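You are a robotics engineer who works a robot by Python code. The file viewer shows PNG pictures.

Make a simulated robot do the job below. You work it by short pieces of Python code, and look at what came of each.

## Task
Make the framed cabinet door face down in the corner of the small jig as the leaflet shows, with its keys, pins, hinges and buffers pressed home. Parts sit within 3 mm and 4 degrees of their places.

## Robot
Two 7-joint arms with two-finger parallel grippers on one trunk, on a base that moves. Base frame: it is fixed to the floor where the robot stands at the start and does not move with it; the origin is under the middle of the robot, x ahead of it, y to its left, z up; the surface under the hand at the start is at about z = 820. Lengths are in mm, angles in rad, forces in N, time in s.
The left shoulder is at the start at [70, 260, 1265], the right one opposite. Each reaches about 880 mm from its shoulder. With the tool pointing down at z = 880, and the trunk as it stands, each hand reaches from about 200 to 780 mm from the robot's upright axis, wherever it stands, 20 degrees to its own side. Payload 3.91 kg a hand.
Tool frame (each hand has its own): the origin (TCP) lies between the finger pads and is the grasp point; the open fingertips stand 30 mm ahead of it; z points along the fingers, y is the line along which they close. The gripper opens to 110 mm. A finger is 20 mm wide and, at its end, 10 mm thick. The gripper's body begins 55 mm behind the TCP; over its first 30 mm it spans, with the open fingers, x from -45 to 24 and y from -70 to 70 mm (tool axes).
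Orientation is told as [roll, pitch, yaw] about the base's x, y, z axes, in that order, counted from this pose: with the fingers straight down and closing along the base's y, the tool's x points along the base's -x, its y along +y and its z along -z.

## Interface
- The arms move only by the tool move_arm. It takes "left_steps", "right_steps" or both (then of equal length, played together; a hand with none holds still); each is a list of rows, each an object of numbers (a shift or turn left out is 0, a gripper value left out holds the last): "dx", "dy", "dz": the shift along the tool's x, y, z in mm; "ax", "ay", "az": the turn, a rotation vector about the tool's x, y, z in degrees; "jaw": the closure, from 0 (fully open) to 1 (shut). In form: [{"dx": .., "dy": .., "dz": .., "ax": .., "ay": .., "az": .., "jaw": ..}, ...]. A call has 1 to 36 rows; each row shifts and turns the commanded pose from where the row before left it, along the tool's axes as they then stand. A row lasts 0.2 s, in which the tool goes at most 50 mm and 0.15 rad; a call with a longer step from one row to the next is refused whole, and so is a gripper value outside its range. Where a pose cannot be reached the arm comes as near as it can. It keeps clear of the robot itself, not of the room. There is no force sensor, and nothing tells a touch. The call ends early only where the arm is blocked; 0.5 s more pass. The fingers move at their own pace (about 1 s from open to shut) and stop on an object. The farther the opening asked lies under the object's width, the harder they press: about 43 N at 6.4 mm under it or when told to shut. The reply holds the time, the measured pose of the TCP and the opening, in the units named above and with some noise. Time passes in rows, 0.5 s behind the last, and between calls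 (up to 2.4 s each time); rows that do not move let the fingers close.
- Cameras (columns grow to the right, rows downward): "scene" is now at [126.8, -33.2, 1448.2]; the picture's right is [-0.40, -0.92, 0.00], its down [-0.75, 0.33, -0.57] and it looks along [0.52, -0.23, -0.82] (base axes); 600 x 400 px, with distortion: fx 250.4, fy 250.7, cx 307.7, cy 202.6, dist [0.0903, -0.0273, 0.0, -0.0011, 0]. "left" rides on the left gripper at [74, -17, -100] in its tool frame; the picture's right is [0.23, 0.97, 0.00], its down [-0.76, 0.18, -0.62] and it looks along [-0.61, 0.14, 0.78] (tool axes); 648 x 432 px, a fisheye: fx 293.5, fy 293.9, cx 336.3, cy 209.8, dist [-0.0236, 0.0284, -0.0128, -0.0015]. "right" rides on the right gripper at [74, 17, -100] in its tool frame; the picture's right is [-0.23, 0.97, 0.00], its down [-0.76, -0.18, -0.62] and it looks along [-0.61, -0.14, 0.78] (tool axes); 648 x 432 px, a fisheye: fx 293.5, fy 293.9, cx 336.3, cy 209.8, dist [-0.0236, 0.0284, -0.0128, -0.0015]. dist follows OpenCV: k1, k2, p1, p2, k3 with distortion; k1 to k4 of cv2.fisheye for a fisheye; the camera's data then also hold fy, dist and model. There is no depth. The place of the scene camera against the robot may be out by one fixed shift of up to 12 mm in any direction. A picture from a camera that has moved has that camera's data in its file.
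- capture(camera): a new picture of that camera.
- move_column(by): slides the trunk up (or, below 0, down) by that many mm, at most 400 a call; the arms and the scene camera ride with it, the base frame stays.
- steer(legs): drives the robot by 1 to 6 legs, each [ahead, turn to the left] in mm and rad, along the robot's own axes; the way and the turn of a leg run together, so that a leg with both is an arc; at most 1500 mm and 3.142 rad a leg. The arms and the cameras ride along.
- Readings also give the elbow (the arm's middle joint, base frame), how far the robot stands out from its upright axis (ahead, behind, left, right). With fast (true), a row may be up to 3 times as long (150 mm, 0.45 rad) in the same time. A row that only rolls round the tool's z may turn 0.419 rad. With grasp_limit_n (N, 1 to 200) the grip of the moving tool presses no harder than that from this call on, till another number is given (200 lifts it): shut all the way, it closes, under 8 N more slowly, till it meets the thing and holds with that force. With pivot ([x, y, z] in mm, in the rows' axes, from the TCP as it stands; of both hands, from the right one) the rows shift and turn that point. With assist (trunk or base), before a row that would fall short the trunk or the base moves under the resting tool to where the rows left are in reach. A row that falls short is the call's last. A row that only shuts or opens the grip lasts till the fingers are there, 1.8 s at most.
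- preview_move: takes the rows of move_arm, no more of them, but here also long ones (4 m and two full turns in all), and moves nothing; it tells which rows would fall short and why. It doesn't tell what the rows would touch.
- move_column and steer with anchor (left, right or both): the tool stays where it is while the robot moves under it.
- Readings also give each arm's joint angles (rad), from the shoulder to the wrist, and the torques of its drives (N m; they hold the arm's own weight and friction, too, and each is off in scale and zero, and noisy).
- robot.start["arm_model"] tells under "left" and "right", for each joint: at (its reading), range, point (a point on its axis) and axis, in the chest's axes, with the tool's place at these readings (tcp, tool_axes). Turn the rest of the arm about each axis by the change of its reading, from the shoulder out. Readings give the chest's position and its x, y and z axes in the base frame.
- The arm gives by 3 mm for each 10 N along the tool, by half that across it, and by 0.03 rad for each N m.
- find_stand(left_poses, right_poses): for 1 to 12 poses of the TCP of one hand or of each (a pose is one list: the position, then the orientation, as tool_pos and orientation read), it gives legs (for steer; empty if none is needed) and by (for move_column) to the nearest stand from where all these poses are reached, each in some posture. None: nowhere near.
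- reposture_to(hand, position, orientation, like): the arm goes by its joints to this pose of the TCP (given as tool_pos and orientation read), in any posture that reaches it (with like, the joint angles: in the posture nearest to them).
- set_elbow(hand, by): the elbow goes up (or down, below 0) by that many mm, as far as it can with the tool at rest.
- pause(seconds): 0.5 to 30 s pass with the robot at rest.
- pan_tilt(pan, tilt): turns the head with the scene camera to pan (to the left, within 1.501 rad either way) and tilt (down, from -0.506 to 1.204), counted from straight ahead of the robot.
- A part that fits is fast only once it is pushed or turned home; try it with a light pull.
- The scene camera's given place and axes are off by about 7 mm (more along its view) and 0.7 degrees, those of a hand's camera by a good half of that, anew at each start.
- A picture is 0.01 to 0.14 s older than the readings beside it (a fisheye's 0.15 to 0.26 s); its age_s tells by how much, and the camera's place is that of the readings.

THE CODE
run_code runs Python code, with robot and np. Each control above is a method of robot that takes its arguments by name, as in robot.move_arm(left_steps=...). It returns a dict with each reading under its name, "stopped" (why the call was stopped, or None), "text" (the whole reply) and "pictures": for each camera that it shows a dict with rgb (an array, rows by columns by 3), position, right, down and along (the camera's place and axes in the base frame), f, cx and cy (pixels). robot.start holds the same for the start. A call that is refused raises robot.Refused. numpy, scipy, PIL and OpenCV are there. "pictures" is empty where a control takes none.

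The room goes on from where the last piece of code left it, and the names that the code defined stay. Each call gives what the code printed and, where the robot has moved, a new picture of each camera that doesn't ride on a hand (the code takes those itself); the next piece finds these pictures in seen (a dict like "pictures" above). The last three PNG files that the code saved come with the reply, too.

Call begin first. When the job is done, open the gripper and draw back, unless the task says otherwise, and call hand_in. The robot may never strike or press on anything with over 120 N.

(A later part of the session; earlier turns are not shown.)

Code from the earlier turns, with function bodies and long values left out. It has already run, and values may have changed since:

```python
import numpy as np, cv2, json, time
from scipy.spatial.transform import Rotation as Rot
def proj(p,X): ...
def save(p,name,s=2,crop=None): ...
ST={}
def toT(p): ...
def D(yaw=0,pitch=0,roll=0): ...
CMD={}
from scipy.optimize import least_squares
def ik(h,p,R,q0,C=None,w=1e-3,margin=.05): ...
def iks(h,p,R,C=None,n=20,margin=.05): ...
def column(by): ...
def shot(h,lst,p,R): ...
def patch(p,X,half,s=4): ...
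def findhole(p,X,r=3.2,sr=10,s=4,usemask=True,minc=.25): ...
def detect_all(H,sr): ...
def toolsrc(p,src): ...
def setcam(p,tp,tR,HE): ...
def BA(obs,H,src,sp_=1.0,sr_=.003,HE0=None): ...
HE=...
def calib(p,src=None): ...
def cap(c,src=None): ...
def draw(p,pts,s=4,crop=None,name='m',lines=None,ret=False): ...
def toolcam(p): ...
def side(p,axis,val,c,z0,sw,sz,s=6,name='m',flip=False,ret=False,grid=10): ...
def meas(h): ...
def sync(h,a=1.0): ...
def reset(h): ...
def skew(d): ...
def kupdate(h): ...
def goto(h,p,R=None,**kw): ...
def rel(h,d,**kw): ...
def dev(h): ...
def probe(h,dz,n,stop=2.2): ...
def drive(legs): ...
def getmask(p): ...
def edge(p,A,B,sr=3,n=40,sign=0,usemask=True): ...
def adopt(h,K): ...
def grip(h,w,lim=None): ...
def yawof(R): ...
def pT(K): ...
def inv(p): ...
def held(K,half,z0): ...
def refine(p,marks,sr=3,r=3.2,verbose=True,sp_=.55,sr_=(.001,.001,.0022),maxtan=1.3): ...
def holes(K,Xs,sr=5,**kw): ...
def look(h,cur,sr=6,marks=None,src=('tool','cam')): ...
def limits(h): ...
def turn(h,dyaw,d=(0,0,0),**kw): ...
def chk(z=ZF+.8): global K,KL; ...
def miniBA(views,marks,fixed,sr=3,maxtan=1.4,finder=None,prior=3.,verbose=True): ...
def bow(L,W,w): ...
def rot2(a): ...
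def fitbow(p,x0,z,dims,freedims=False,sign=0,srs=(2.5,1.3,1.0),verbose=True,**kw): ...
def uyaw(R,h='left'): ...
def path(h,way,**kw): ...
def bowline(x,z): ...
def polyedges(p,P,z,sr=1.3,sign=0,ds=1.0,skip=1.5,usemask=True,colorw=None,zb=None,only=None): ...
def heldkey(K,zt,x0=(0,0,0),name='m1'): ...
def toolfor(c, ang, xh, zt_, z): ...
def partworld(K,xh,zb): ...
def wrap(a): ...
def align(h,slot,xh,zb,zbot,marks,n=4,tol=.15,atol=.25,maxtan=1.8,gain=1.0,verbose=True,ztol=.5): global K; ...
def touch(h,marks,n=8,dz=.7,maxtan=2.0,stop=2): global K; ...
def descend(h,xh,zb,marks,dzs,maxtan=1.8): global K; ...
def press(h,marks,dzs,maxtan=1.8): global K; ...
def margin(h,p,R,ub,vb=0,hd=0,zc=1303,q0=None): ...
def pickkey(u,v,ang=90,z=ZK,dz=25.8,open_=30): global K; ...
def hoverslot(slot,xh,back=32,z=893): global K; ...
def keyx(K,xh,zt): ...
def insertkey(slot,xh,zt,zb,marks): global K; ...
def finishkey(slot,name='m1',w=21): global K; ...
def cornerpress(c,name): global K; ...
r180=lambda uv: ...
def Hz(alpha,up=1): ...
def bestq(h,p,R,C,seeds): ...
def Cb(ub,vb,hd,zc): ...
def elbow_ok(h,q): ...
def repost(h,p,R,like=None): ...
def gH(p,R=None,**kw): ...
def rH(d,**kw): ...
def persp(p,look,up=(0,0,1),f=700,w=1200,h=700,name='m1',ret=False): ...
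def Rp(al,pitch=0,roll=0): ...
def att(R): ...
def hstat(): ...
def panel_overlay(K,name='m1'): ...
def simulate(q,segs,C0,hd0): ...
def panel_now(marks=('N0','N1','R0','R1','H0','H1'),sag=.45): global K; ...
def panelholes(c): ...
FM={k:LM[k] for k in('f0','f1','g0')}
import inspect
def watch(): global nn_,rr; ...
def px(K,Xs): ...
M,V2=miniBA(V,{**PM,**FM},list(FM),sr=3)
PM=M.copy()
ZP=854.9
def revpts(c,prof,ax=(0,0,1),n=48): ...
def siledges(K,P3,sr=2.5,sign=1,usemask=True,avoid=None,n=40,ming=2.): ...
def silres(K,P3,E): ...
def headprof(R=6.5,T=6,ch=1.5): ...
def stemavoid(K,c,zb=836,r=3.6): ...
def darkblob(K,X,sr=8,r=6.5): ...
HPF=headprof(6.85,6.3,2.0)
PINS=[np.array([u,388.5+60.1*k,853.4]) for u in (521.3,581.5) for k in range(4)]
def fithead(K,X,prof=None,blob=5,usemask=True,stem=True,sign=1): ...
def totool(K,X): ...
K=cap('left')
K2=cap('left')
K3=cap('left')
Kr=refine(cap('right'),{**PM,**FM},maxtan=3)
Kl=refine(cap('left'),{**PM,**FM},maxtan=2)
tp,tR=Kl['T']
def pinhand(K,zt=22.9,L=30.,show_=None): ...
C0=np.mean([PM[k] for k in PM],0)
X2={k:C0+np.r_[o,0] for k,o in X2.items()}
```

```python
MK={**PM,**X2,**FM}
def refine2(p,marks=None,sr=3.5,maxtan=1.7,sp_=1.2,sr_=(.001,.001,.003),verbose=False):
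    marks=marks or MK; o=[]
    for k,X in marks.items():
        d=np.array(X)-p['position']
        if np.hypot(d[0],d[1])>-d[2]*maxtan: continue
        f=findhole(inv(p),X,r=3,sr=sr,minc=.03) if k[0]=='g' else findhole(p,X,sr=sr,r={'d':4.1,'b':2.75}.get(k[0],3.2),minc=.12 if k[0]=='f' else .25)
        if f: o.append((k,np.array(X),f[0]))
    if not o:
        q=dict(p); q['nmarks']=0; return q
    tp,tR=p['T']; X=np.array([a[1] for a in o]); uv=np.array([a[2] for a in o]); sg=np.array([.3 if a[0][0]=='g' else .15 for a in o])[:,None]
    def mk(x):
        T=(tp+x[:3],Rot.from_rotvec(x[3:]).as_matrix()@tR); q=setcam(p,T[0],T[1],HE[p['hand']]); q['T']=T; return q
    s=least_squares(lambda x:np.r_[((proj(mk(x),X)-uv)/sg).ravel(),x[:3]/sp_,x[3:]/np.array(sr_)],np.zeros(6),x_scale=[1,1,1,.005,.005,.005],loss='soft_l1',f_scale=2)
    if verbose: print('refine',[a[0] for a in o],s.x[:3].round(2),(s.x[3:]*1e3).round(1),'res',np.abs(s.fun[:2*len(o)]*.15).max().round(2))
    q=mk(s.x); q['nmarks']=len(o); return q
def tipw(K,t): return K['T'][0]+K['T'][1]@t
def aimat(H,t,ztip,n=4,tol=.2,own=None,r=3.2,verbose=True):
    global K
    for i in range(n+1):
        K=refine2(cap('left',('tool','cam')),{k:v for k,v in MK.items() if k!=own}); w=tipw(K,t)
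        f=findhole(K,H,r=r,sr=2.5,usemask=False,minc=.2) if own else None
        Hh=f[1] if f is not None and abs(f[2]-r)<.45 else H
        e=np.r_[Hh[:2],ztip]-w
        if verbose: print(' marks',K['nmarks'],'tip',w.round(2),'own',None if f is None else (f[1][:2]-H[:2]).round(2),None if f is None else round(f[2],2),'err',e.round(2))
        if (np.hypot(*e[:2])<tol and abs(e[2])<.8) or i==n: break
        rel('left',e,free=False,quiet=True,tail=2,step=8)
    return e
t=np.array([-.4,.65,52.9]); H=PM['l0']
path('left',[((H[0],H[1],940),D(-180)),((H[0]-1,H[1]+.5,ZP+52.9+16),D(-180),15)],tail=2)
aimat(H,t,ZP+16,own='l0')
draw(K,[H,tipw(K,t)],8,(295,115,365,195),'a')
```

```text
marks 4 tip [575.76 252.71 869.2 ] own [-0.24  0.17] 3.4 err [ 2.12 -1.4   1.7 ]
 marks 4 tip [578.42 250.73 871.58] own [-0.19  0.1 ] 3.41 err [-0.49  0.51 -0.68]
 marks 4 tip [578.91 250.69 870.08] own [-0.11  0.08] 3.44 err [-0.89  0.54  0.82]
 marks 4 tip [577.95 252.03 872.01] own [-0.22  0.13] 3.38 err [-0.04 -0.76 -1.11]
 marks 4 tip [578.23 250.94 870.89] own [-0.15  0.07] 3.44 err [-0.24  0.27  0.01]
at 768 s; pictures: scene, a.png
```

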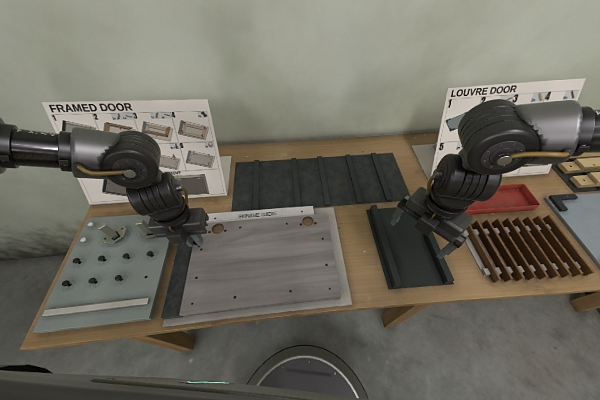

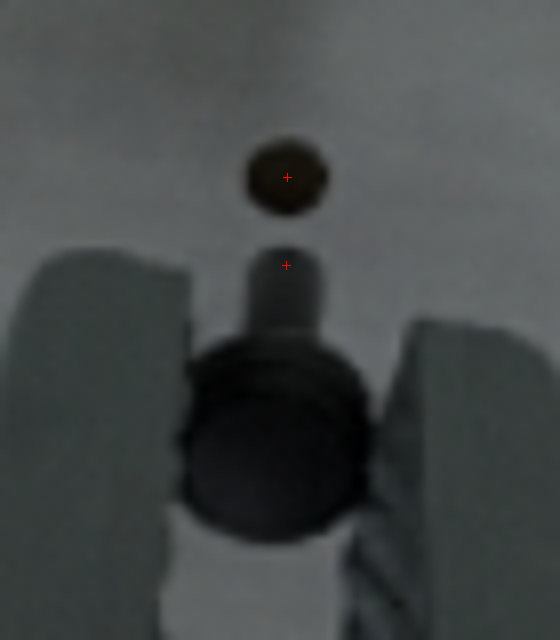

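```python
def aimat(H,t,ztip,n=4,tol=.35,own=None,r=3.4,verbose=True,gain=.7,ztol=1.2,useown=True):
    global K
    for i in range(n+1):
        K=refine2(cap('left',('tool','cam')),{k:v for k,v in MK.items() if k!=own}); w=tipw(K,t)
        f=findhole(K,H,r=r,sr=2.5,usemask=False,minc=.2) if (own and useown) else None
        Hh=f[1] if f is not None and abs(f[2]-r)<.3 else H
        e=np.r_[Hh[:2],ztip]-w
        if verbose: print(' marks',K['nmarks'],'tip',w.round(2),'own',None if f is None else (f[1][:2]-H[:2]).round(2),None if f is None else round(f[2],2),'err',e.round(2))
        if (np.hypot(*e[:2])<tol and abs(e[2])<ztol) or i==n: break
        if abs(e[2])<ztol: e[2]=0
        rel('left',e*(gain if np.linalg.norm(e)<2 else .9),free=False,quiet=True,tail=2,step=8)
    return e,Hh
def feed(H,t,dzs,own=None,maxdev=3.,step=2):
    global K
    z0=None
    for dz in dzs:
        if dz: rel('left',[0,0,-dz],free=False,quiet=True,tail=2,step=step)
        K=refine2(cap('left',('tool','cam')),{k:v for k,v in MK.items() if k!=own},sp_=1.5); w=tipw(K,t)
        lag=K['T'][0][2]-CMD['left'][0][2]
        if z0 is None: z0=lag
        print(' down',dz,'depth',round(ZP-w[2],2),'off',(w-H)[:2].round(2),'lag',round(lag-z0,2),K['nmarks'],ST['left_joint torques'][:6],ST['left_grip_width'])
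        if lag-z0>maxdev: return False
    return True
Hh=H+[-.17,.1,0]
rel('left',[-.1,.15,-13],free=False,quiet=True,tail=2,step=5)
aimat(Hh,t,ZP+3,own='l0',useown=False)
ok=feed(Hh,t,[0,3,2,3,4,4,2,2],own='l0'); print(ok)
draw(K,[H,tipw(K,t)],8,(295,115,365,195),'a'); pinhand(K)
```

```text
marks 4 tip [578.82 251.11 858.  ] own None None err [-0.86  0.13 -0.1 ]
 marks 4 tip [578.27 251.27 857.92] own None None err [-0.31 -0.02 -0.02]
 down 0 depth -3.01 off [0.31 0.02] lag 0.0 4 [17.47, 1.54, 6.75, 1.92, 0.01, 0.16] 12.7
 down 3 depth -0.54 off [0.43 0.08] lag 0.53 4 [18.29, 1.73, 6.91, 2.73, -0.04, 0.11] 12.7
 down 2 depth 1.62 off [ 0.37 -1.04] lag 0.37 4 [18.35, 1.76, 7.01, 2.36, 0.09, 0.07] 12.7
 down 3 depth 4.92 off [ 0.3  -0.52] lag 0.07 4 [17.32, 1.69, 6.84, 1.9, 0.3, -0.11] 12.7
 down 4 depth 8.06 off [ 0.24 -0.05] lag 0.93 3 [17.29, 2.11, 6.89, 1.64, -0.3, -0.31] 12.7
 down 4 depth 11.03 off [ 0.26 -0.11] lag 1.96 3 [17.04, 1.18, 5.87, 1.03, 0.11, -0.3] 12.7
 down 2 depth 12.98 off [ 0.29 -0.16] lag 2.01 3 [16.21, 1.21, 6.25, 1.39, 0.18, -0.21] 12.7
 down 2 depth 14.61 off [ 0.28 -0.18] lag 2.38 3 [16.65, 0.44, 6.35, 1.13, 0.15, -0.18] 12.7
True
head [-0.35  0.02 22.9 ] 24 0.14 tip [-1.03 -0.64 52.9 ] 30 0.59
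at 776 s; pictures: scene, a.png
```

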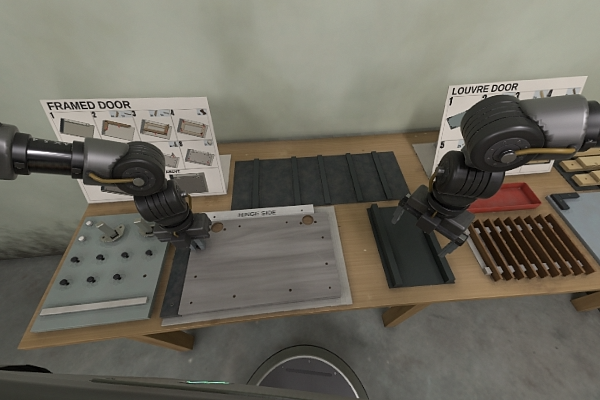

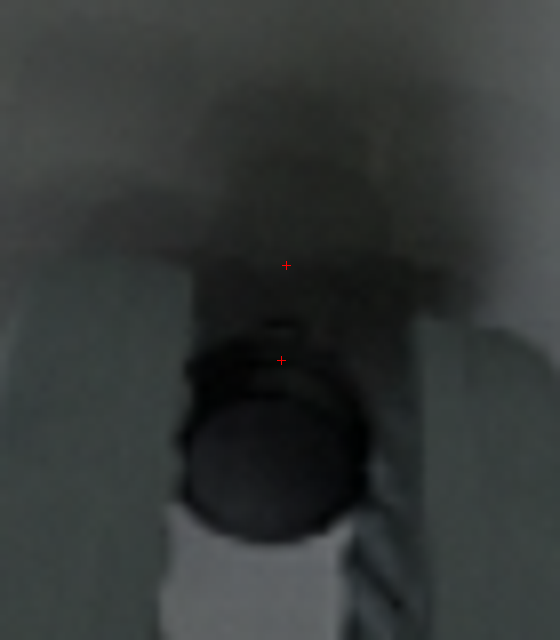

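```python
ok=feed(Hh,t,[0,2,2,2,2,1.5],own='l0',maxdev=3.5); print(ok); pinhand(K)
draw(K,[H,tipw(K,t)],4,(260,90,400,230),'a')
```

```text
down 0 depth 14.62 off [ 0.28 -0.18] lag 0.0 3 [16.65, 0.44, 6.35, 1.13, 0.15, -0.18] 12.7
 down 2 depth 15.24 off [ 0.33 -0.08] lag 1.38 3 [15.39, 0.75, 5.73, 1.26, 0.27, -0.01] 12.7
 down 2 depth 16.53 off [ 0.31 -0.4 ] lag 2.09 3 [15.05, 0.38, 5.09, 1.85, 0.3, 0.0] 12.7
 down 2 depth 17.44 off [ 0.32 -0.87] lag 3.18 3 [13.59, 0.81, 4.49, 1.58, 0.4, 0.13] 12.7
 down 2 depth 18.4 off [ 0.37 -1.12] lag 4.21 3 [13.09, 0.16, 4.37, 1.05, 0.48, 0.0] 12.7
False
head [-0.69 -0.04 22.9 ] 24 0.29 tip [-0.48  0.38 52.9 ] 34 0.66
at 778 s; pictures: scene, a.png
```

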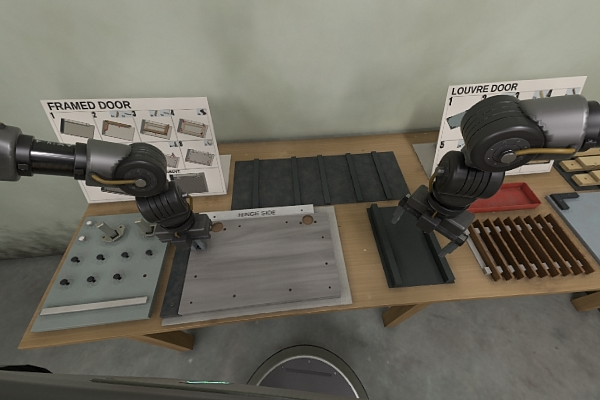

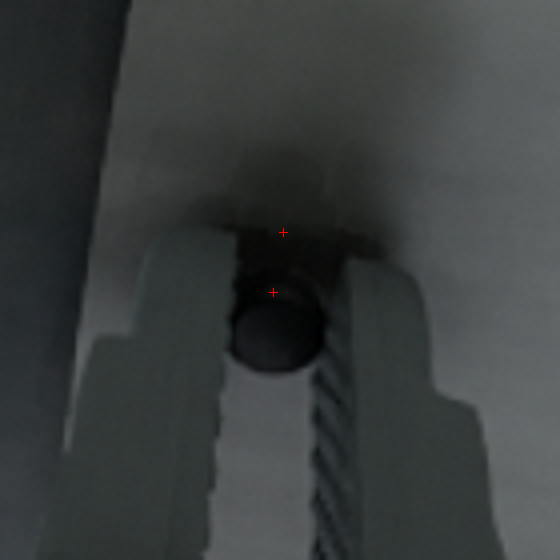

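```python
rel('left',[0,0,5.5],free=False,quiet=True,tail=1,step=3)
grip('left',30)
rel('left',[0,0,22],free=False,quiet=True,tail=2,step=10)
K=refine2(cap('left',('tool','cam')),{k:v for k,v in MK.items() if k!='l0'}); pT(K)
def headz(K,H,z0=865,prof=None):
    prof=prof or HPF; c=np.array([H[0],H[1],z0]); 
    zs=np.arange(ZP+3,ZP+20,.5); g=K['rgb'].astype(np.float32).mean(2); sc=[]
    for z in zs:
        uv=proj(K,revpts([H[0],H[1],z],[(0,4),(-3,5.5),(0,2),(-5,5.5)],n=24)).astype(np.float32); sc.append(cv2.remap(g,uv[:,:1],uv[:,1:],cv2.INTER_LINEAR).mean())
    c[2]=zs[np.argmin(sc)]
    for it in range(4):
        E=siledges(K,revpts(c,prof),usemask=False,avoid=stemavoid(K,c,zb=ZP,r=3.4) if c[2]>ZP+9 else None)
        s=least_squares(lambda x:np.r_[silres(K,revpts(x,prof),E)/.15,(x[:2]-H[:2])/.15],c,loss='cauchy',f_scale=1.5); c=s.x
    return c,len(E),np.abs(s.fun[:-2]).mean()*.15
print(headz(K,Hh))
draw(K,[H],5,(270,100,390,220),'a')
```

```text
left width 30.0
T [580.05 252.3  909.75] [   0.16    0.12 -179.9 ]
(array([582.95304011, 251.97715413, 863.33364628]), 37, np.float64(0.7455547714246629))
at 781 s; pictures: scene, a.png
```

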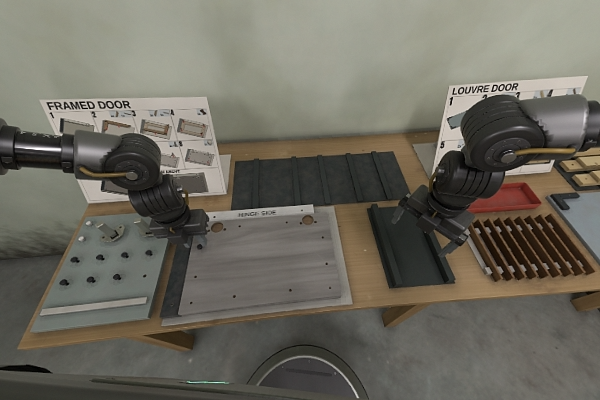

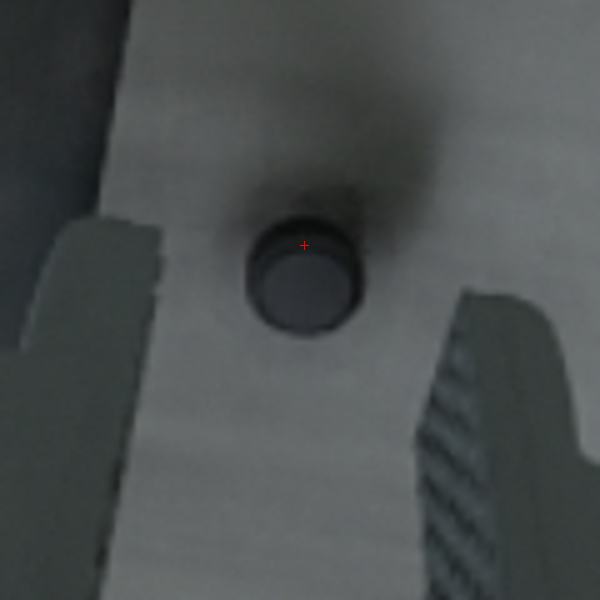

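```python
def silscore(K,P3,g,sign=1):
    uv=proj(K,P3); a=np.linspace(0,2*np.pi,32,endpoint=False); N=np.c_[np.cos(a),np.sin(a)]; d=uv@N.T; x=uv[np.argmax(d,0)]
    A=(x+N*.9).astype(np.float32); B=(x-N*.9).astype(np.float32)
    return (sign*(cv2.remap(g,A[:,:1],A[:,1:],cv2.INTER_LINEAR)-cv2.remap(g,B[:,:1],B[:,1:],cv2.INTER_LINEAR))).mean()
def headz(K,H,prof=None,sign=1,zr=(2,22)):
    prof=prof or HPF; zs=np.arange(ZP+zr[0],ZP+zr[1],.5); g=K['rgb'].astype(np.float32).mean(2)
    c=np.array([H[0],H[1],zs[np.argmax([silscore(K,revpts([H[0],H[1],z],prof),g,sign) for z in zs])]])
    for it in range(3):
        E=siledges(K,revpts(c,prof),usemask=False,sign=sign,sr=2,avoid=stemavoid(K,c,zb=ZP,r=3.4) if c[2]>ZP+9 else None)
        s=least_squares(lambda x:np.r_[silres(K,revpts(x,prof),E)/.15,(x[:2]-H[:2])/.06],c,loss='soft_l1',f_scale=1.5); c=s.x
    return c.round(2),len(E),round(np.abs(s.fun[:-2]).mean()*.15,2)
print(headz(K,Hh))
grip('left',0,60)
tt=np.array([0,0,29.6])
aimat(Hh,tt,ZP+15,own='l0',useown=False,tol=.8,n=2)
feed(Hh,tt,[0,2,2,2,2,2,2,2,2],own='l0',maxdev=8)
```

```text
(array([577.97, 250.91, 866.79]), 40, np.float64(0.15))
left width 0.0
 marks 4 tip [580.08 252.39 880.39] own None None err [ -2.12  -1.14 -10.49]
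 marks 4 tip [578.07 250.09 871.41] own None None err [-0.11  1.15 -1.51]
 marks 3 tip [577.12 250.99 869.88] own None None err [0.84 0.25 0.02]
 down 0 depth -14.96 off [-0.84 -0.26] lag 0.0 3 [17.67, 1.37, 7.29, 2.24, 0.07, 0.09] 0.0
 down 2 depth -12.44 off [-0.75 -0.1 ] lag -0.52 3 [17.86, 1.44, 7.03, 2.04, 0.11, 0.01] 0.0
 down 2 depth -12.05 off [-0.67 -0.18] lag 1.08 3 [17.36, 1.07, 6.42, 1.71, 0.14, 0.06] 0.0
 down 2 depth -12.03 off [-0.88 -0.15] lag 3.07 3 [15.45, 1.19, 4.78, 2.61, 0.22, 0.37] 0.0
 down 2 depth -11.92 off [-0.85 -0.18] lag 4.96 3 [15.14, 0.99, 5.27, 1.63, 0.44, 0.13] 0.0
 down 2 depth -11.73 off [-0.78 -0.08] lag 6.77 3 [13.43, 1.54, 4.41, 1.66, 0.28, 0.08] 0.0
 down 2 depth -8.17 off [-0.98 -0.07] lag 5.21 3 [12.87, 0.95, 4.65, 2.05, 0.48, 0.4] 0.0
 down 2 depth -6.05 off [-1.01 -0.15] lag 5.09 3 [12.88, 1.34, 4.75, 2.41, 0.53, 0.36] 0.0
 down 2 depth -5.87 off [-0.99 -0.07] lag 6.91 3 [12.42, -0.1, 3.8, 2.33, 0.56, 0.57] 0.0
at 789 s; pictures: scene
```

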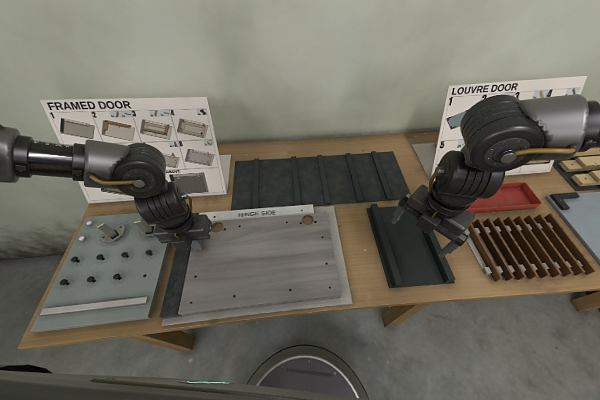

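```python
feed(Hh,tt,[0,1.5,1.5],own='l0',maxdev=8)
rel('left',[0,0,26],free=False,quiet=True,tail=1,step=10); grip('left',32,20)
K=refine2(cap('left',('tool','cam')),{k:v for k,v in MK.items() if k!='l0'}); pT(K); print(headz(K,Hh))
draw(K,[H],5,(270,100,390,220),'a')
MK.pop('l0'); DONE={'l0':Hh}
```

```text
down 0 depth -5.87 off [-0.99 -0.07] lag 0.0 3 [12.42, -0.1, 3.8, 2.33, 0.56, 0.57] 0.0
 down 1.5 depth -5.88 off [-0.98 -0.05] lag 1.51 3 [11.69, -0.47, 3.59, 1.75, 0.58, 0.6] 0.0
 down 1.5 depth -5.75 off [-0.97 -0.05] lag 2.88 3 [10.27, 0.78, 3.42, 1.38, 0.54, 0.47] 0.0
left width 32.1
T [576.64 250.3  907.12] [   0.2     0.   -179.96]
(array([578.01, 251.15, 860.96]), 40, np.float64(0.11))
at 793 s; pictures: scene, a.png
```

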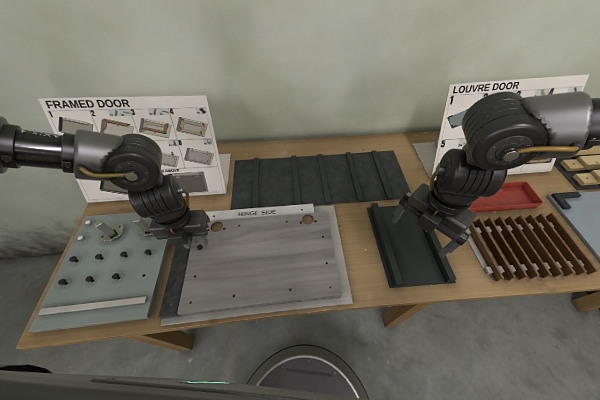

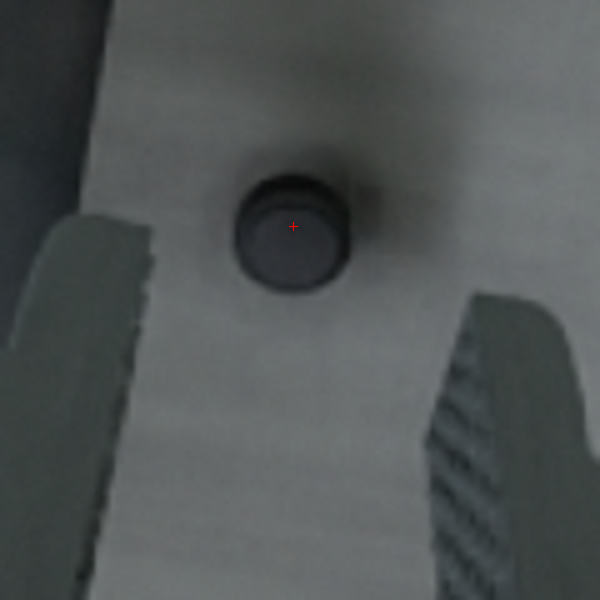

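```python
_fh=findhole
def findmark(p,k,X,sr):
    if k[0]=='g': return findhole(inv(p),X,r=3,sr=sr,minc=.03)
    if k[0]=='P':
        uv=proj(p,X)
        if not(14<uv[0]<634 and 14<uv[1]<418) or getmask(p)[int(uv[1]),int(uv[0])]: return None
        try:
            c=darkblob(p,X-[0,0,3],3)+[0,0,3]; f=fithead(p,c,blob=0,stem=False)
        except Exception: return None
        if f is None or f[1]<34 or f[2]>.22: return None
        return proj(p,f[0]),f[0],0
    return findhole(p,X,sr=sr,r={'d':4.1,'b':2.75}.get(k[0],3.3),minc=.12 if k[0]=='f' else .25)
def refine2(p,marks=None,sr=3.5,maxtan=1.8,sp_=1.2,sr_=(.001,.001,.003),verbose=False):
    marks=marks or MK; o=[]
    for k,X in marks.items():
        d=np.array(X)-p['position']
        if np.hypot(d[0],d[1])>-d[2]*maxtan: continue
        f=findmark(p,k,np.array(X),sr)
        if f: o.append((k,np.array(X),f[0]))
    if not o:
        q=dict(p); q['nmarks']=0; return q
    tp,tR=p['T']; X=np.array([a[1] for a in o]); uv=np.array([a[2] for a in o]); sg=np.array([.3 if a[0][0] in 'gP' else .15 for a in o])[:,None]
    def mk(x):
        T=(tp+x[:3],Rot.from_rotvec(x[3:]).as_matrix()@tR); q=setcam(p,T[0],T[1],HE[p['hand']]); q['T']=T; return q
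    s=least_squares(lambda x:np.r_[((proj(mk(x),X)-uv)/sg).ravel(),x[:3]/sp_,x[3:]/np.array(sr_)],np.zeros(6),x_scale=[1,1,1,.005,.005,.005],loss='soft_l1',f_scale=2)
    if verbose: print('refine',[a[0] for a in o],s.x[:3].round(2),(s.x[3:]*1e3).round(1),'res',np.abs(s.fun[:2*len(o)]*sg.repeat(2)).max().round(2))
    q=mk(s.x); q['nmarks']=len(o); return q
MK['Pl0']=np.r_[Hh[:2],860.9]
def pickpin(i):
    X=PINS[i]; p=CMD['left'][0]
    path('left',[((p[0],p[1],925),D(-180)),((min(p[0],583),300,925),D(-180)),((X[0],X[1],925),D(-180)),((X[0],X[1],897),D(-180),15)] if p[0]>590 else [((p[0],p[1],925),D(-180)),((X[0],X[1],925),D(-180)),((X[0],X[1],897),D(-180),15)],jaw=32,tail=2)
    K=cap('left',('tool','cam')); f=fithead(K,X); e=totool(K,f[0]); print('hover',e.round(2),f[1:],ST['left_grip_width'])
    assert np.hypot(*e[:2])<4 and f[2]<.3
    d=K['T'][1]@np.array([e[0],e[1]-.2,e[2]-22.3])
    rel('left',d,step=8,tail=2,free=False,quiet=True)
    for it in range(3):
        K0=cap('left',('tool','cam')); f=fithead(K0,f[0],usemask=False,blob=3); e=totool(K0,f[0]); print('low',e.round(2))
        if abs(e[0])<1 and abs(e[1]-.2)<.5 and abs(e[2]-22.7)<.8 or it==2: break
        rel('left',.7*K0['T'][1]@np.array([e[0],e[1]-.2,e[2]-22.7]),step=8,tail=2,free=False,quiet=True)
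    grip('left',0,20); assert 11.5<ST['left_grip_width']<14.5
    K1=cap('left',('tool','cam')); zt=K1['T'][0][2]-X[2]
    p=CMD['left'][0]; path('left',[((p[0],p[1],893),D(-180),6),((p[0],p[1],935),D(-180),20)],tail=1)
    return zt
def hoverpin(key,zt):
    global K,t,Hh,H
    H=PM[key]; p=CMD['left'][0]
    way=[((min(p[0],583),300,935),D(-180))] if H[0]>590 else []
    path('left',way+[((H[0],H[1],935),D(-180)),((H[0],H[1],ZP+zt+30+16),D(-180),15)],tail=2,quiet=True)
    K=cap('left',('tool','cam')); c,t=pinhand(K,zt); t=t+[.5,-.12,0]
    e,Hh=aimat(H,t,ZP+16,own=key,tol=.5,n=3); return e
zt=pickpin(1); print(zt)
hoverpin('r1',zt); refine2(cap('left'),verbose=True); print(limits('left'))
draw(K,[H,tipw(K,t)],8,(295,115,365,195),'a')
```

```text
hover [-2.17 -0.22 43.87] (32, np.float64(0.1005134487079331)) 32.1
low [ 1.2   0.49 22.17]
low [ 1.2   0.34 22.44]
low [ 3.   -0.06 22.73]
left width 12.4
23.081549480079616
head [-0.62  0.08 23.08] 25 0.12 tip [-1.03  0.31 53.08] 38 0.11
 marks 3 tip [499.27 -94.88 870.74] own [-0.23 -0.09] 3.45 err [-1.34  1.58  0.16]
 marks 3 tip [498.42 -92.56 869.8 ] own [-0.03 -0.01] 3.45 err [-0.28 -0.66  1.1 ]
 marks 3 tip [498.33 -92.65 869.87] own [-0.08 -0.03] 3.44 err [-0.25 -0.59  1.03]
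 marks 3 tip [498.39 -92.58 869.88] own [-0.05 -0.05] 3.45 err [-0.28 -0.68  1.02]
refine ['r0', 'r1', 'n0', 'n1'] [ 0.94  1.12 -0.17] [ 0.6  0.  -1.7] res 0.06
[1.51706 0.30043 0.59563 0.84127 0.26708 1.85013 2.61297]
at 807 s; pictures: scene, a.png
```

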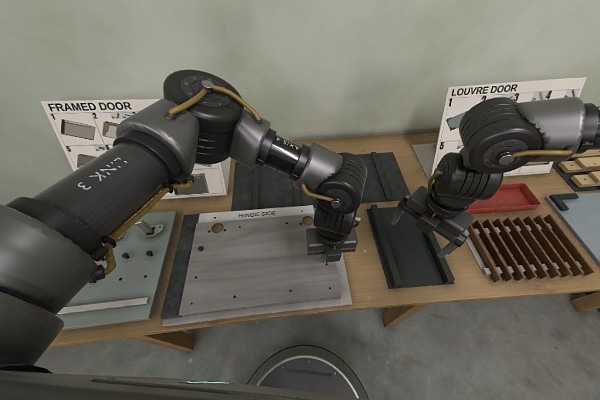

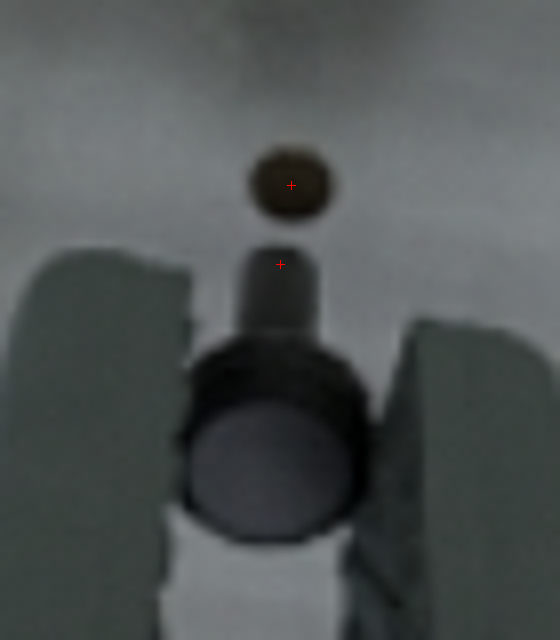

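```python
def insertpin(key):
    rel('left',[0,0,-13],free=False,quiet=True,tail=2,step=5)
    aimat(Hh,t,ZP+3,own=key,useown=False,tol=.45,n=4)
    ok=feed(Hh,t,[0,4,3,4,5],own=key,maxdev=3.2)
    if ok: ok=feed(Hh,t,[0,3,3,2],own=key,maxdev=3.0)
    d=ZP-tipw(K,t)[2]; return d
def presspin(key,d):
    global K
    lag=K['T'][0][2]-CMD['left'][0][2]
    rel('left',[0,0,max(lag-.5,0)],free=False,quiet=True,tail=1,step=3)
    grip('left',30)
    rel('left',[0,0,18],free=False,quiet=True,tail=2,step=10)
    K=refine2(cap('left',('tool','cam')),{k:v for k,v in MK.items() if k!=key}); c,n,r=headz(K,Hh); print('head',c,n,r)
    assert r<.3 and c[2]<ZP+15
    grip('left',0,60)
    aimat(Hh,tt,c[2]+3,own=key,useown=False,tol=1.2,n=2,ztol=1.5)
    h=c[2]-ZP-6
    feed(Hh,tt,[0,5,4,max(h,1)],own=key,maxdev=9,step=2.5)
    feed(Hh,tt,[0,2,1.5],own=key,maxdev=9)
    rel('left',[0,0,26],free=False,quiet=True,tail=1,step=10); grip('left',32,20)
    K=refine2(cap('left',('tool','cam')),{k:v for k,v in MK.items() if k!=key}); c,n,r=headz(K,Hh); print('FINAL',key,c,n,r,'above panel',round(c[2]-ZP,2))
    MK.pop(key,None); MK['P'+key]=np.r_[Hh[:2],860.9]; DONE[key]=Hh
    draw(K,[Hh],5,(270,100,390,220),'a')
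d=insertpin('r1'); print(d)
if d>15: presspin('r1',d)
```

```text
marks 3 tip [498.05 -93.   857.08] own None None err [ 0.06 -0.25  0.82]
 down 0 depth -2.17 off [-0.06  0.26] lag 0.0 3 [20.9, -0.53, 7.55, 1.7, -0.03, 0.1] 12.4
 down 4 depth 1.65 off [0.55 0.95] lag 0.18 3 [20.03, -0.83, 7.87, 1.01, 0.05, 0.08] 12.4
 down 3 depth 4.82 off [0.07 0.31] lag 0.01 3 [21.01, -0.6, 7.57, 1.52, -0.37, 0.09] 12.4
 down 4 depth 7.63 off [0.11 0.93] lag 1.2 3 [18.96, -0.43, 5.72, 1.74, -0.68, 0.07] 12.4
 down 5 depth 11.03 off [0.17 0.52] lag 2.79 2 [18.48, -0.03, 5.45, 1.16, -0.65, -0.09] 12.4
 down 0 depth 11.04 off [0.17 0.52] lag 0.0 2 [18.48, -0.03, 5.45, 1.16, -0.65, -0.09] 12.4
 down 3 depth 13.72 off [0.18 0.44] lag 0.33 2 [18.15, -0.31, 5.26, 0.93, -0.52, -0.11] 12.4
 down 3 depth 15.91 off [0.2  0.45] lag 1.13 2 [18.14, -0.65, 4.85, 0.6, -0.56, -0.06] 12.4
 down 2 depth 16.86 off [0.16 0.45] lag 2.18 2 [16.95, -0.38, 4.74, 1.09, -0.45, -0.09] 12.4
16.860052900889173
left width 29.9
head [498.13 -93.32 868.25] 37 0.11
left width 0.0
 marks 3 tip [499.96 -91.06 878.3 ] own None None err [-1.85 -2.19 -7.05]
 marks 3 tip [497.29 -93.4  872.72] own None None err [ 0.82  0.14 -1.47]
 down 0 depth -17.82 off [-0.82 -0.14] lag 0.0 3 [20.43, -1.0, 7.91, 1.43, 0.02, 0.01] 0.0
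 down 5 depth -13.91 off [-0.2  -0.81] lag 1.09 2 [19.3, -1.4, 6.72, 1.3, 0.03, 0.17] 0.0
 down 4 depth -13.38 off [-0.25 -1.03] lag 4.55 2 [16.58, -0.25, 4.34, 1.18, -0.14, 0.08] 0.0
 down 7.350000000000023 depth -7.18 off [-0.17 -1.1 ] lag 5.71 2 [15.22, -0.63, 4.3, 0.58, -0.08, 0.1] 0.0
 down 0 depth -7.18 off [-0.17 -1.1 ] lag 0.0 2 [15.22, -0.63, 4.3, 0.58, -0.08, 0.1] 0.0
 down 2 depth -6.09 off [-0.16 -1.07] lag 0.91 2 [14.9, -1.66, 3.88, 1.16, 0.05, 0.26] 0.0
 down 1.5 depth -5.99 off [-0.16 -1.1 ] lag 2.31 2 [12.89, -1.83, 3.34, 1.53, 0.15, 0.32] 0.0
left width 32.2
FINAL r1 [498.3  -93.7  860.81] 40 0.12 above panel 5.91
at 826 s; pictures: scene, a.png
```

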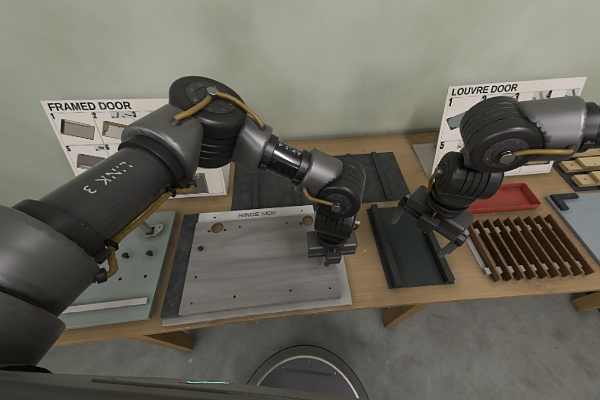

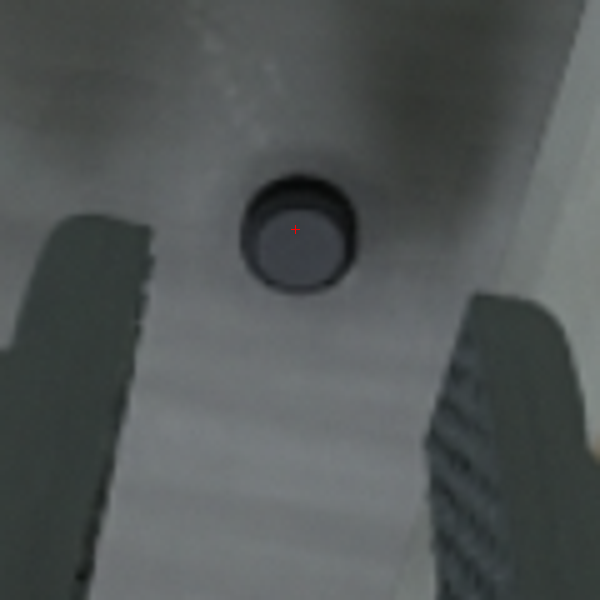

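```python
src=inspect.getsource(presspin).replace("feed(Hh,tt,[0,2,1.5],","feed(Hh,tt,[0,2,1.5,1.5],"); exec(src)
def dopin(i,key):
    zt=pickpin(i); e=hoverpin(key,zt)
    assert np.hypot(*e[:2])<1.5 and np.hypot(t[0],t[1])<3
    d=insertpin(key); print('depth',d)
    if d>15: presspin(key,d)
    else: print('NOT IN')
dopin(2,'n0')
```

```text
hover [-0.84  0.94 42.99] (33, np.float64(0.09826387633968749)) 32.2
low [ 2.67 -0.79 23.08]
low [ 1.58  0.2  22.83]
low [ 2.5   0.58 22.91]
left width 12.9
head [ 0.78 -2.42 22.49] 23 0.66 tip [-0.05 -2.69 52.49] 31 0.68
 marks 5 tip [438.6  153.23 869.17] own [ 0.15 -0.  ] 3.46 err [-0.73 -4.13  1.73]
 marks 5 tip [437.97 146.91 871.73] own [ 0.24 -0.02] 3.43 err [-0.    2.17 -0.83]
 marks 5 tip [438.65 149.67 871.49] own [ 0.23 -0.06] 3.46 err [-0.69 -0.63 -0.59]
 marks 5 tip [438.22 149.74 871.37] own [ 0.14 -0.02] 3.42 err [-0.35 -0.65 -0.47]
 marks 5 tip [437.9  149.66 858.45] own None None err [-0.03 -0.57 -0.55]
 marks 5 tip [438.01 149.49 858.76] own None None err [-0.14 -0.4  -0.86]
 down 0 depth -3.86 off [0.15 0.4 ] lag 0.0 5 [17.54, -0.1, 5.46, 4.03, 0.0, 0.07] 12.9
 down 4 depth -0.23 off [0.64 1.02] lag 0.37 5 [17.18, 1.01, 4.8, 3.78, -0.12, 0.09] 12.9
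 down 3 depth 0.71 off [0.75 1.06] lag 2.43 5 [16.32, 0.83, 4.79, 3.21, 0.21, 0.0] 12.9
 down 4 depth 1.12 off [ 0.22 -0.11] lag 6.02 5 [14.23, 1.32, 3.21, 2.16, 0.19, 0.12] 12.9
depth 1.1167093244938542
NOT IN
at 846 s; pictures: scene
```

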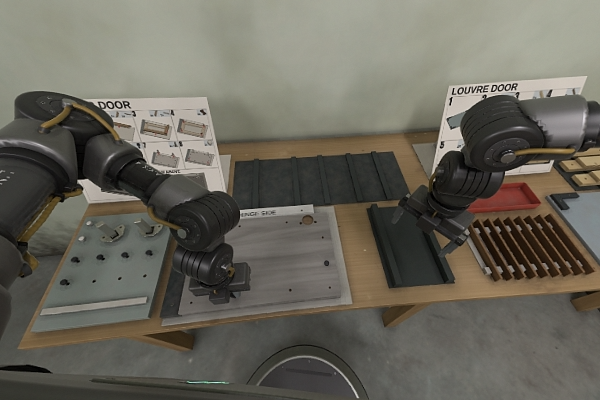

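```python
rel('left',[0,0,22],free=False,quiet=True,tail=2,step=6)
K=refine2(cap('left',('tool','cam'))); print(ST['left_grip_width']); c,t=pinhand(K,22.5)
a=draw(K,[H,tipw(K,t)],8,(295,115,365,195),None,ret=True); b=draw(K3,[],8,(295,115,365,195),None,ret=True); save(np.hstack([a,b]),'a',1)
```

```text
12.9
head [ 0.97  0.6  22.5 ] 17 0.71 tip [-0.06  1.4  52.5 ] 31 0.5
at 848 s; pictures: scene, a.png
```

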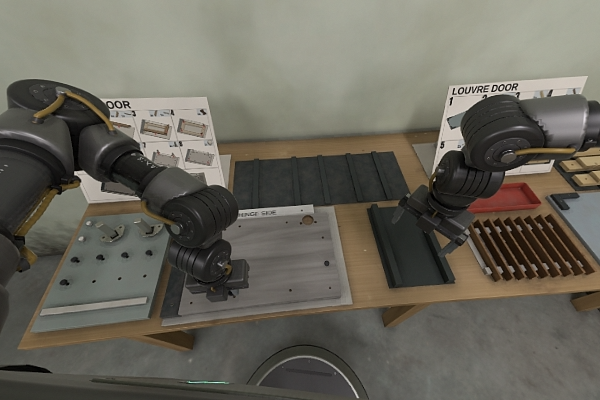

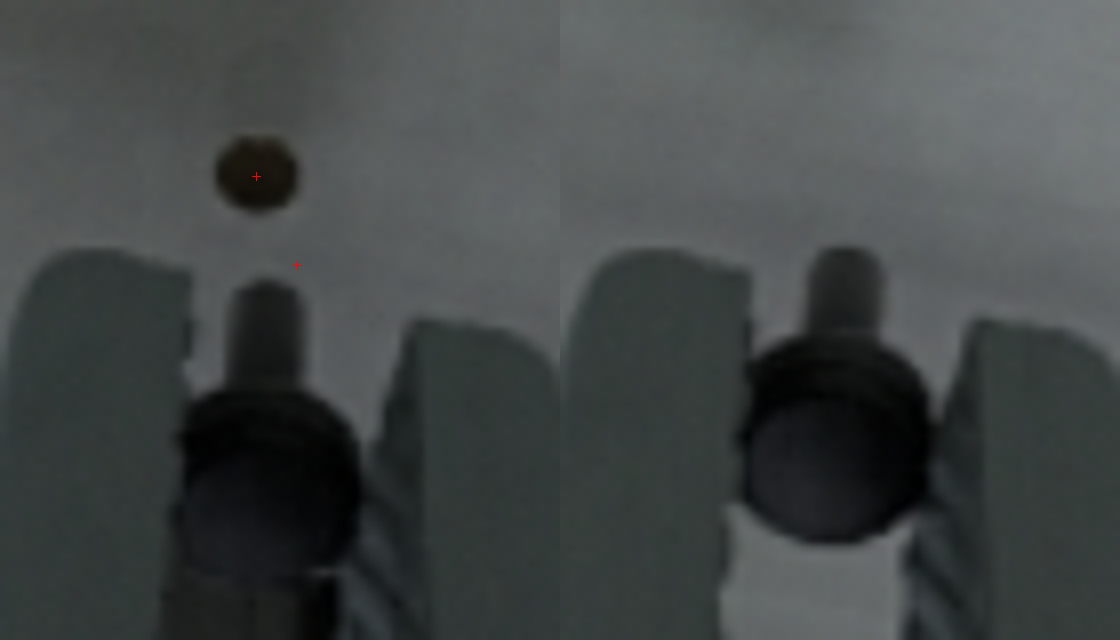

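```python
TIPP=[(0,1.7),(1.6,2.9),(6,2.9)]
def silscore(K,P3,g,sign=1,a=None):
    uv=proj(K,P3); a=np.linspace(0,2*np.pi,32,endpoint=False) if a is None else np.radians(a); N=np.c_[np.cos(a),np.sin(a)]; d=uv@N.T; x=uv[np.argmax(d,0)]
    A=(x+N*.9).astype(np.float32); B=(x-N*.9).astype(np.float32)
    return (sign*(cv2.remap(g,A[:,:1],A[:,1:],cv2.INTER_LINEAR)-cv2.remap(g,B[:,:1],B[:,1:],cv2.INTER_LINEAR))).mean()
def fithead(K,X,prof=None,blob=5,usemask=True,stem=True,sign=1):
    prof=prof or HPF; c=np.array(X,float)
    if blob:
        g=K['rgb'].astype(np.float32).mean(2); P0=revpts(c,prof,n=24); G=[(a,b) for a in np.arange(-blob,blob+.01,.5) for b in np.arange(-blob,blob+.01,.5)]
        c[:2]+=G[int(np.argmax([silscore(K,P0+[a,b,0],g,sign) for a,b in G]))]
    for it in range(3):
        E=siledges(K,revpts(c,prof),avoid=stemavoid(K,c) if stem else None,usemask=usemask,sign=sign,sr=2)
        if len(E)<10: return None
        s=least_squares(lambda x:silres(K,revpts([x[0],x[1],c[2]],prof),E),c[:2],loss='cauchy',f_scale=.2); c=np.array([s.x[0],s.x[1],c[2]])
    return c,len(E),np.abs(s.fun).mean()
def pinhand(K,zt=22.9,L=30.,show_=None):
    T=toolcam(K); g=K['rgb'].astype(np.float32).mean(2); xs=np.arange(-7,7,.3)
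    aa=np.r_[np.arange(65,131,5),-60,-55,-50,-110,-115,-120]
    c=np.array([xs[np.argmax([silscore(T,revpts([x,.1,zt],HPF,(0,0,-1)),g,a=aa) for x in xs])],.1,zt])
    for it in range(3):
        E=siledges(T,revpts(c,HPF,(0,0,-1)),usemask=False,n=72,sr=2); a=np.degrees(np.arctan2(E[:,1],E[:,0])); E=E[(abs(a-97)<40)|((abs(a+85)<45)&(abs(a+85)>25))]
        s=least_squares(lambda x:silres(T,revpts([x[0],x[1],zt],HPF,(0,0,-1)),E),c[:2],loss='cauchy',f_scale=.2); c=np.array([*s.x,zt])
    G=[(x,y) for x in c[0]+np.arange(-4,4,.4) for y in np.arange(-1.6,2.5,.4)]
    t=np.r_[G[int(np.argmax([silscore(T,revpts([x,y,zt+L],TIPP,(0,0,-1),n=24),g,a=np.arange(-180,1,10)) for x,y in G]))],zt+L]
    for it in range(3):
        E2=siledges(T,revpts(t,TIPP,(0,0,-1)),usemask=False,n=72,sr=1.8,ming=1.); a=np.degrees(np.arctan2(E2[:,1],E2[:,0])); E2=E2[(abs(a+88)<95)|(a>175)]
        s2=least_squares(lambda x:silres(T,revpts([x[0],x[1],zt+L],TIPP,(0,0,-1)),E2),t[:2],loss='cauchy',f_scale=.2); t=np.array([*s2.x,zt+L])
    r1,r2=np.abs(s.fun).mean(),np.abs(s2.fun).mean()
    print('head',c.round(2),len(E),r1.round(2),'tip',t.round(2),len(E2),r2.round(2))
    if show_: draw(T,[c,t],8,(295,125,365,195),show_,lines=[revpts(c,HPF[1:2],(0,0,-1)),revpts(t,TIPP[1:2],(0,0,-1))])
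    return c,t,max(r1,r2)
pinhand(K3)
goto('left',(500,148,930),D(-180),tail=2)
K=cap('left'); c,t,r=pinhand(K,22.5,show_='a')
```

```text
head [-0.33  0.11 22.9 ] 25 0.09 tip [-0.95  0.78 52.9 ] 38 0.13
head [-3.8   0.05 22.5 ] 25 0.1 tip [-3.86 -0.05 52.5 ] 38 0.11
at 849 s; pictures: scene, a.png
```

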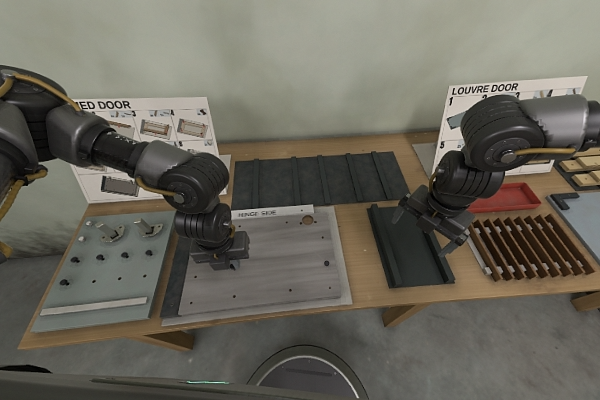

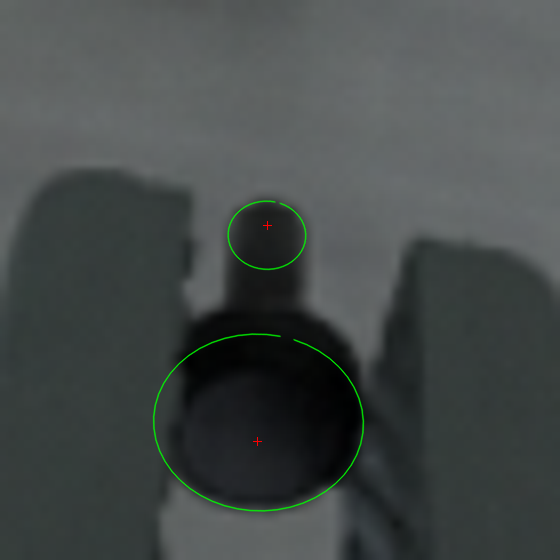

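```python
def hoverpin(key,zt,meas_=True):
    global K,t,Hh,H
    H=PM[key]; p=CMD['left'][0]
    if meas_:
        goto('left',(545,200,935),D(-180),tail=1,quiet=True)
        K=cap('left',('tool','cam')); c,t,r=pinhand(K,zt); assert r<.25 and abs(t[0]-c[0])<2 and abs(t[1]-c[1])<1.6; t=t+[.5,-.12,0]
    q=H+np.array([-t[0],t[1],0])
    path('left',[((q[0],q[1],935),D(-180)),((q[0],q[1],ZP+t[2]+16),D(-180),15)],tail=2,quiet=True)
    e,Hh=aimat(H,t,ZP+16,own=key,tol=.5,n=3); return e
t=np.array([-3.2,-.15,52.1]); key='n0'
e=hoverpin(key,22.1,False); d=insertpin(key); print(d)
if d>15: presspin(key,d)
```

```text
marks 5 tip [438.34 150.42 870.04] own [ 0.12 -0.16] 3.42 err [-0.49 -1.47  0.86]
 marks 5 tip [438.22 148.87 871.2 ] own [ 0.11 -0.19] 3.4 err [-0.38  0.05 -0.3 ]
 marks 5 tip [437.77 148.96 857.69] own None None err [ 0.06 -0.04  0.21]
 down 0 depth -2.79 off [-0.07  0.05] lag 0.0 5 [17.03, 0.78, 4.93, 3.81, 0.15, 0.13] 12.9
 down 4 depth 1.35 off [ 0.97 -0.32] lag -0.14 5 [16.75, 1.41, 5.13, 3.81, 0.03, 0.05] 12.9
 down 3 depth 3.69 off [ 0.17 -0.32] lag 0.51 5 [17.44, 1.03, 5.83, 3.02, -0.18, -0.41] 12.9
 down 4 depth 6.88 off [ 0.54 -0.28] lag 1.32 5 [18.02, 0.6, 6.24, 3.06, -0.12, -0.43] 12.9
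 down 5 depth 10.9 off [ 0.6  -0.17] lag 2.31 3 [15.8, 0.47, 5.53, 3.1, 0.19, -0.23] 12.9
 down 0 depth 10.9 off [ 0.6  -0.17] lag 0.0 3 [15.8, 0.47, 5.53, 3.1, 0.19, -0.23] 12.9
 down 3 depth 14.1 off [ 0.61 -0.21] lag -0.21 3 [15.88, 0.92, 5.64, 2.77, 0.16, -0.31] 12.9
 down 3 depth 15.68 off [ 0.61 -0.2 ] lag 1.22 3 [15.51, 0.66, 4.98, 2.45, 0.2, -0.3] 12.9
 down 2 depth 16.37 off [ 0.58 -0.19] lag 2.53 3 [14.47, 0.94, 4.57, 1.91, 0.35, -0.39] 12.9
16.365109562073485
left width 29.7
head [437.83 148.44 868.05] 36 0.13
left width 0.0
 marks 5 tip [442.35 148.64 878.12] own None None err [-4.52  0.28 -7.07]
 marks 4 tip [439.28 148.86 872.56] own None None err [-1.44  0.05 -1.51]
 marks 5 tip [437.66 148.93 871.26] own None None err [ 0.18 -0.01 -0.21]
 down 0 depth -16.37 off [-0.18  0.01] lag 0.0 5 [17.21, 1.1, 5.36, 4.04, 0.09, 0.04] 0.0
 down 5 depth -13.24 off [-0.24  0.07] lag 1.87 3 [16.4, 0.29, 5.1, 3.23, 0.1, -0.02] 0.0
 down 4 depth -12.17 off [-0.29 -0.03] lag 4.8 3 [14.36, 0.06, 3.95, 1.79, 0.42, -0.06] 0.0
 down 7.149999999999977 depth -5.86 off [-0.33  0.19] lag 5.64 3 [12.88, -0.33, 2.95, 1.5, 0.46, 0.21] 0.0
 down 0 depth -5.86 off [-0.33  0.19] lag 0.0 3 [12.88, -0.33, 2.95, 1.5, 0.46, 0.21] 0.0
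 down 2 depth -5.84 off [-0.33  0.19] lag 1.98 3 [11.73, -0.07, 1.98, 1.58, 0.65, 0.36] 0.0
 down 1.5 depth -5.79 off [-0.33  0.16] lag 3.42 3 [10.31, -0.49, 2.03, 0.86, 0.74, 0.19] 0.0
 down 1.5 depth -5.74 off [-0.32  0.2 ] lag 4.87 3 [9.83, -0.28, 1.9, 0.34, 0.85, 0.26] 0.0
left width 32.2
FINAL n0 [437.85 148.66 860.59] 39 0.15 above panel 5.69
at 870 s; pictures: scene, a.png
```

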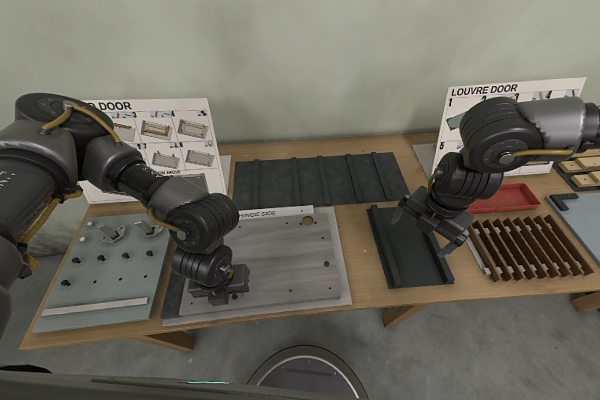

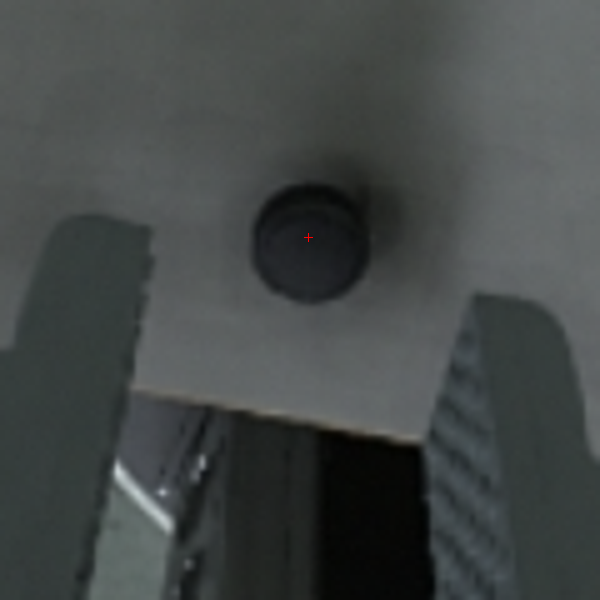

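```python
def findmark(p,k,X,sr):
    if k[0]=='g': return findhole(inv(p),X,r=3,sr=sr,minc=.03)
    if k[0]=='P':
        uv=proj(p,X)
        if not(14<uv[0]<634 and 14<uv[1]<418) or getmask(p)[int(uv[1]),int(uv[0])]: return None
        try: f=fithead(p,X,blob=3,stem=False)
        except Exception: return None
        if f is None or f[1]<34 or f[2]>.22: return None
        return proj(p,f[0]),f[0],0
    return findhole(p,X,sr=sr,r={'d':4.1,'b':2.75}.get(k[0],3.3),minc=.12 if k[0]=='f' else .25)
def dopin(i,key):
    zt=pickpin(i); e=hoverpin(key,zt)
    assert np.hypot(*e[:2])<1.5
    d=insertpin(key); print('depth',d)
    if d>15: presspin(key,d)
    else: print('NOT IN'); rel('left',[0,0,6],free=False,quiet=True)
dopin(3,'h1')
```

```text
hover [ 1.47  0.46 43.11] (33, np.float64(0.09550336230671763)) 32.2
low [ 0.14 -0.34 21.74]
low [-1.37  0.45 24.43]
low [-0.23  0.65 23.  ]
left width 12.8
head [-0.97  0.09 23.21] 25 0.09 tip [-1.35  0.97 53.21] 38 0.14
 marks 9 tip [640.44   9.53 870.78] own [-0.54 -0.14] 3.62 err [-2.55 -0.65  0.12]
 marks 8 tip [638.28   9.21 870.89] own [ 0.05 -0.  ] 3.43 err [ 0.21 -0.19  0.01]
 marks 8 tip [638.44   8.81 857.6 ] own None None err [0.05 0.22 0.3 ]
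 down 0 depth -2.7 off [-0.04 -0.22] lag 0.0 8 [23.4, 0.09, 7.97, 1.35, -0.07, 0.01] 12.8
 down 4 depth 0.78 off [-0.48 -0.32] lag 0.52 8 [23.07, -0.31, 7.41, 0.66, 0.1, -0.02] 12.8
 down 3 depth 3.42 off [-0.3  -0.38] lag 0.88 7 [23.55, -0.1, 7.71, 0.57, 0.06, -0.01] 12.8
 down 4 depth 7.59 off [-0.2   0.02] lag 0.72 7 [22.69, -1.11, 7.29, 0.47, -0.11, 0.04] 12.8
 down 5 depth 9.94 off [-0.18 -0.04] lag 3.36 7 [20.95, -0.3, 6.04, 0.54, 0.18, -0.16] 12.8
depth 9.944748508359112
NOT IN
at 891 s; pictures: scene
```

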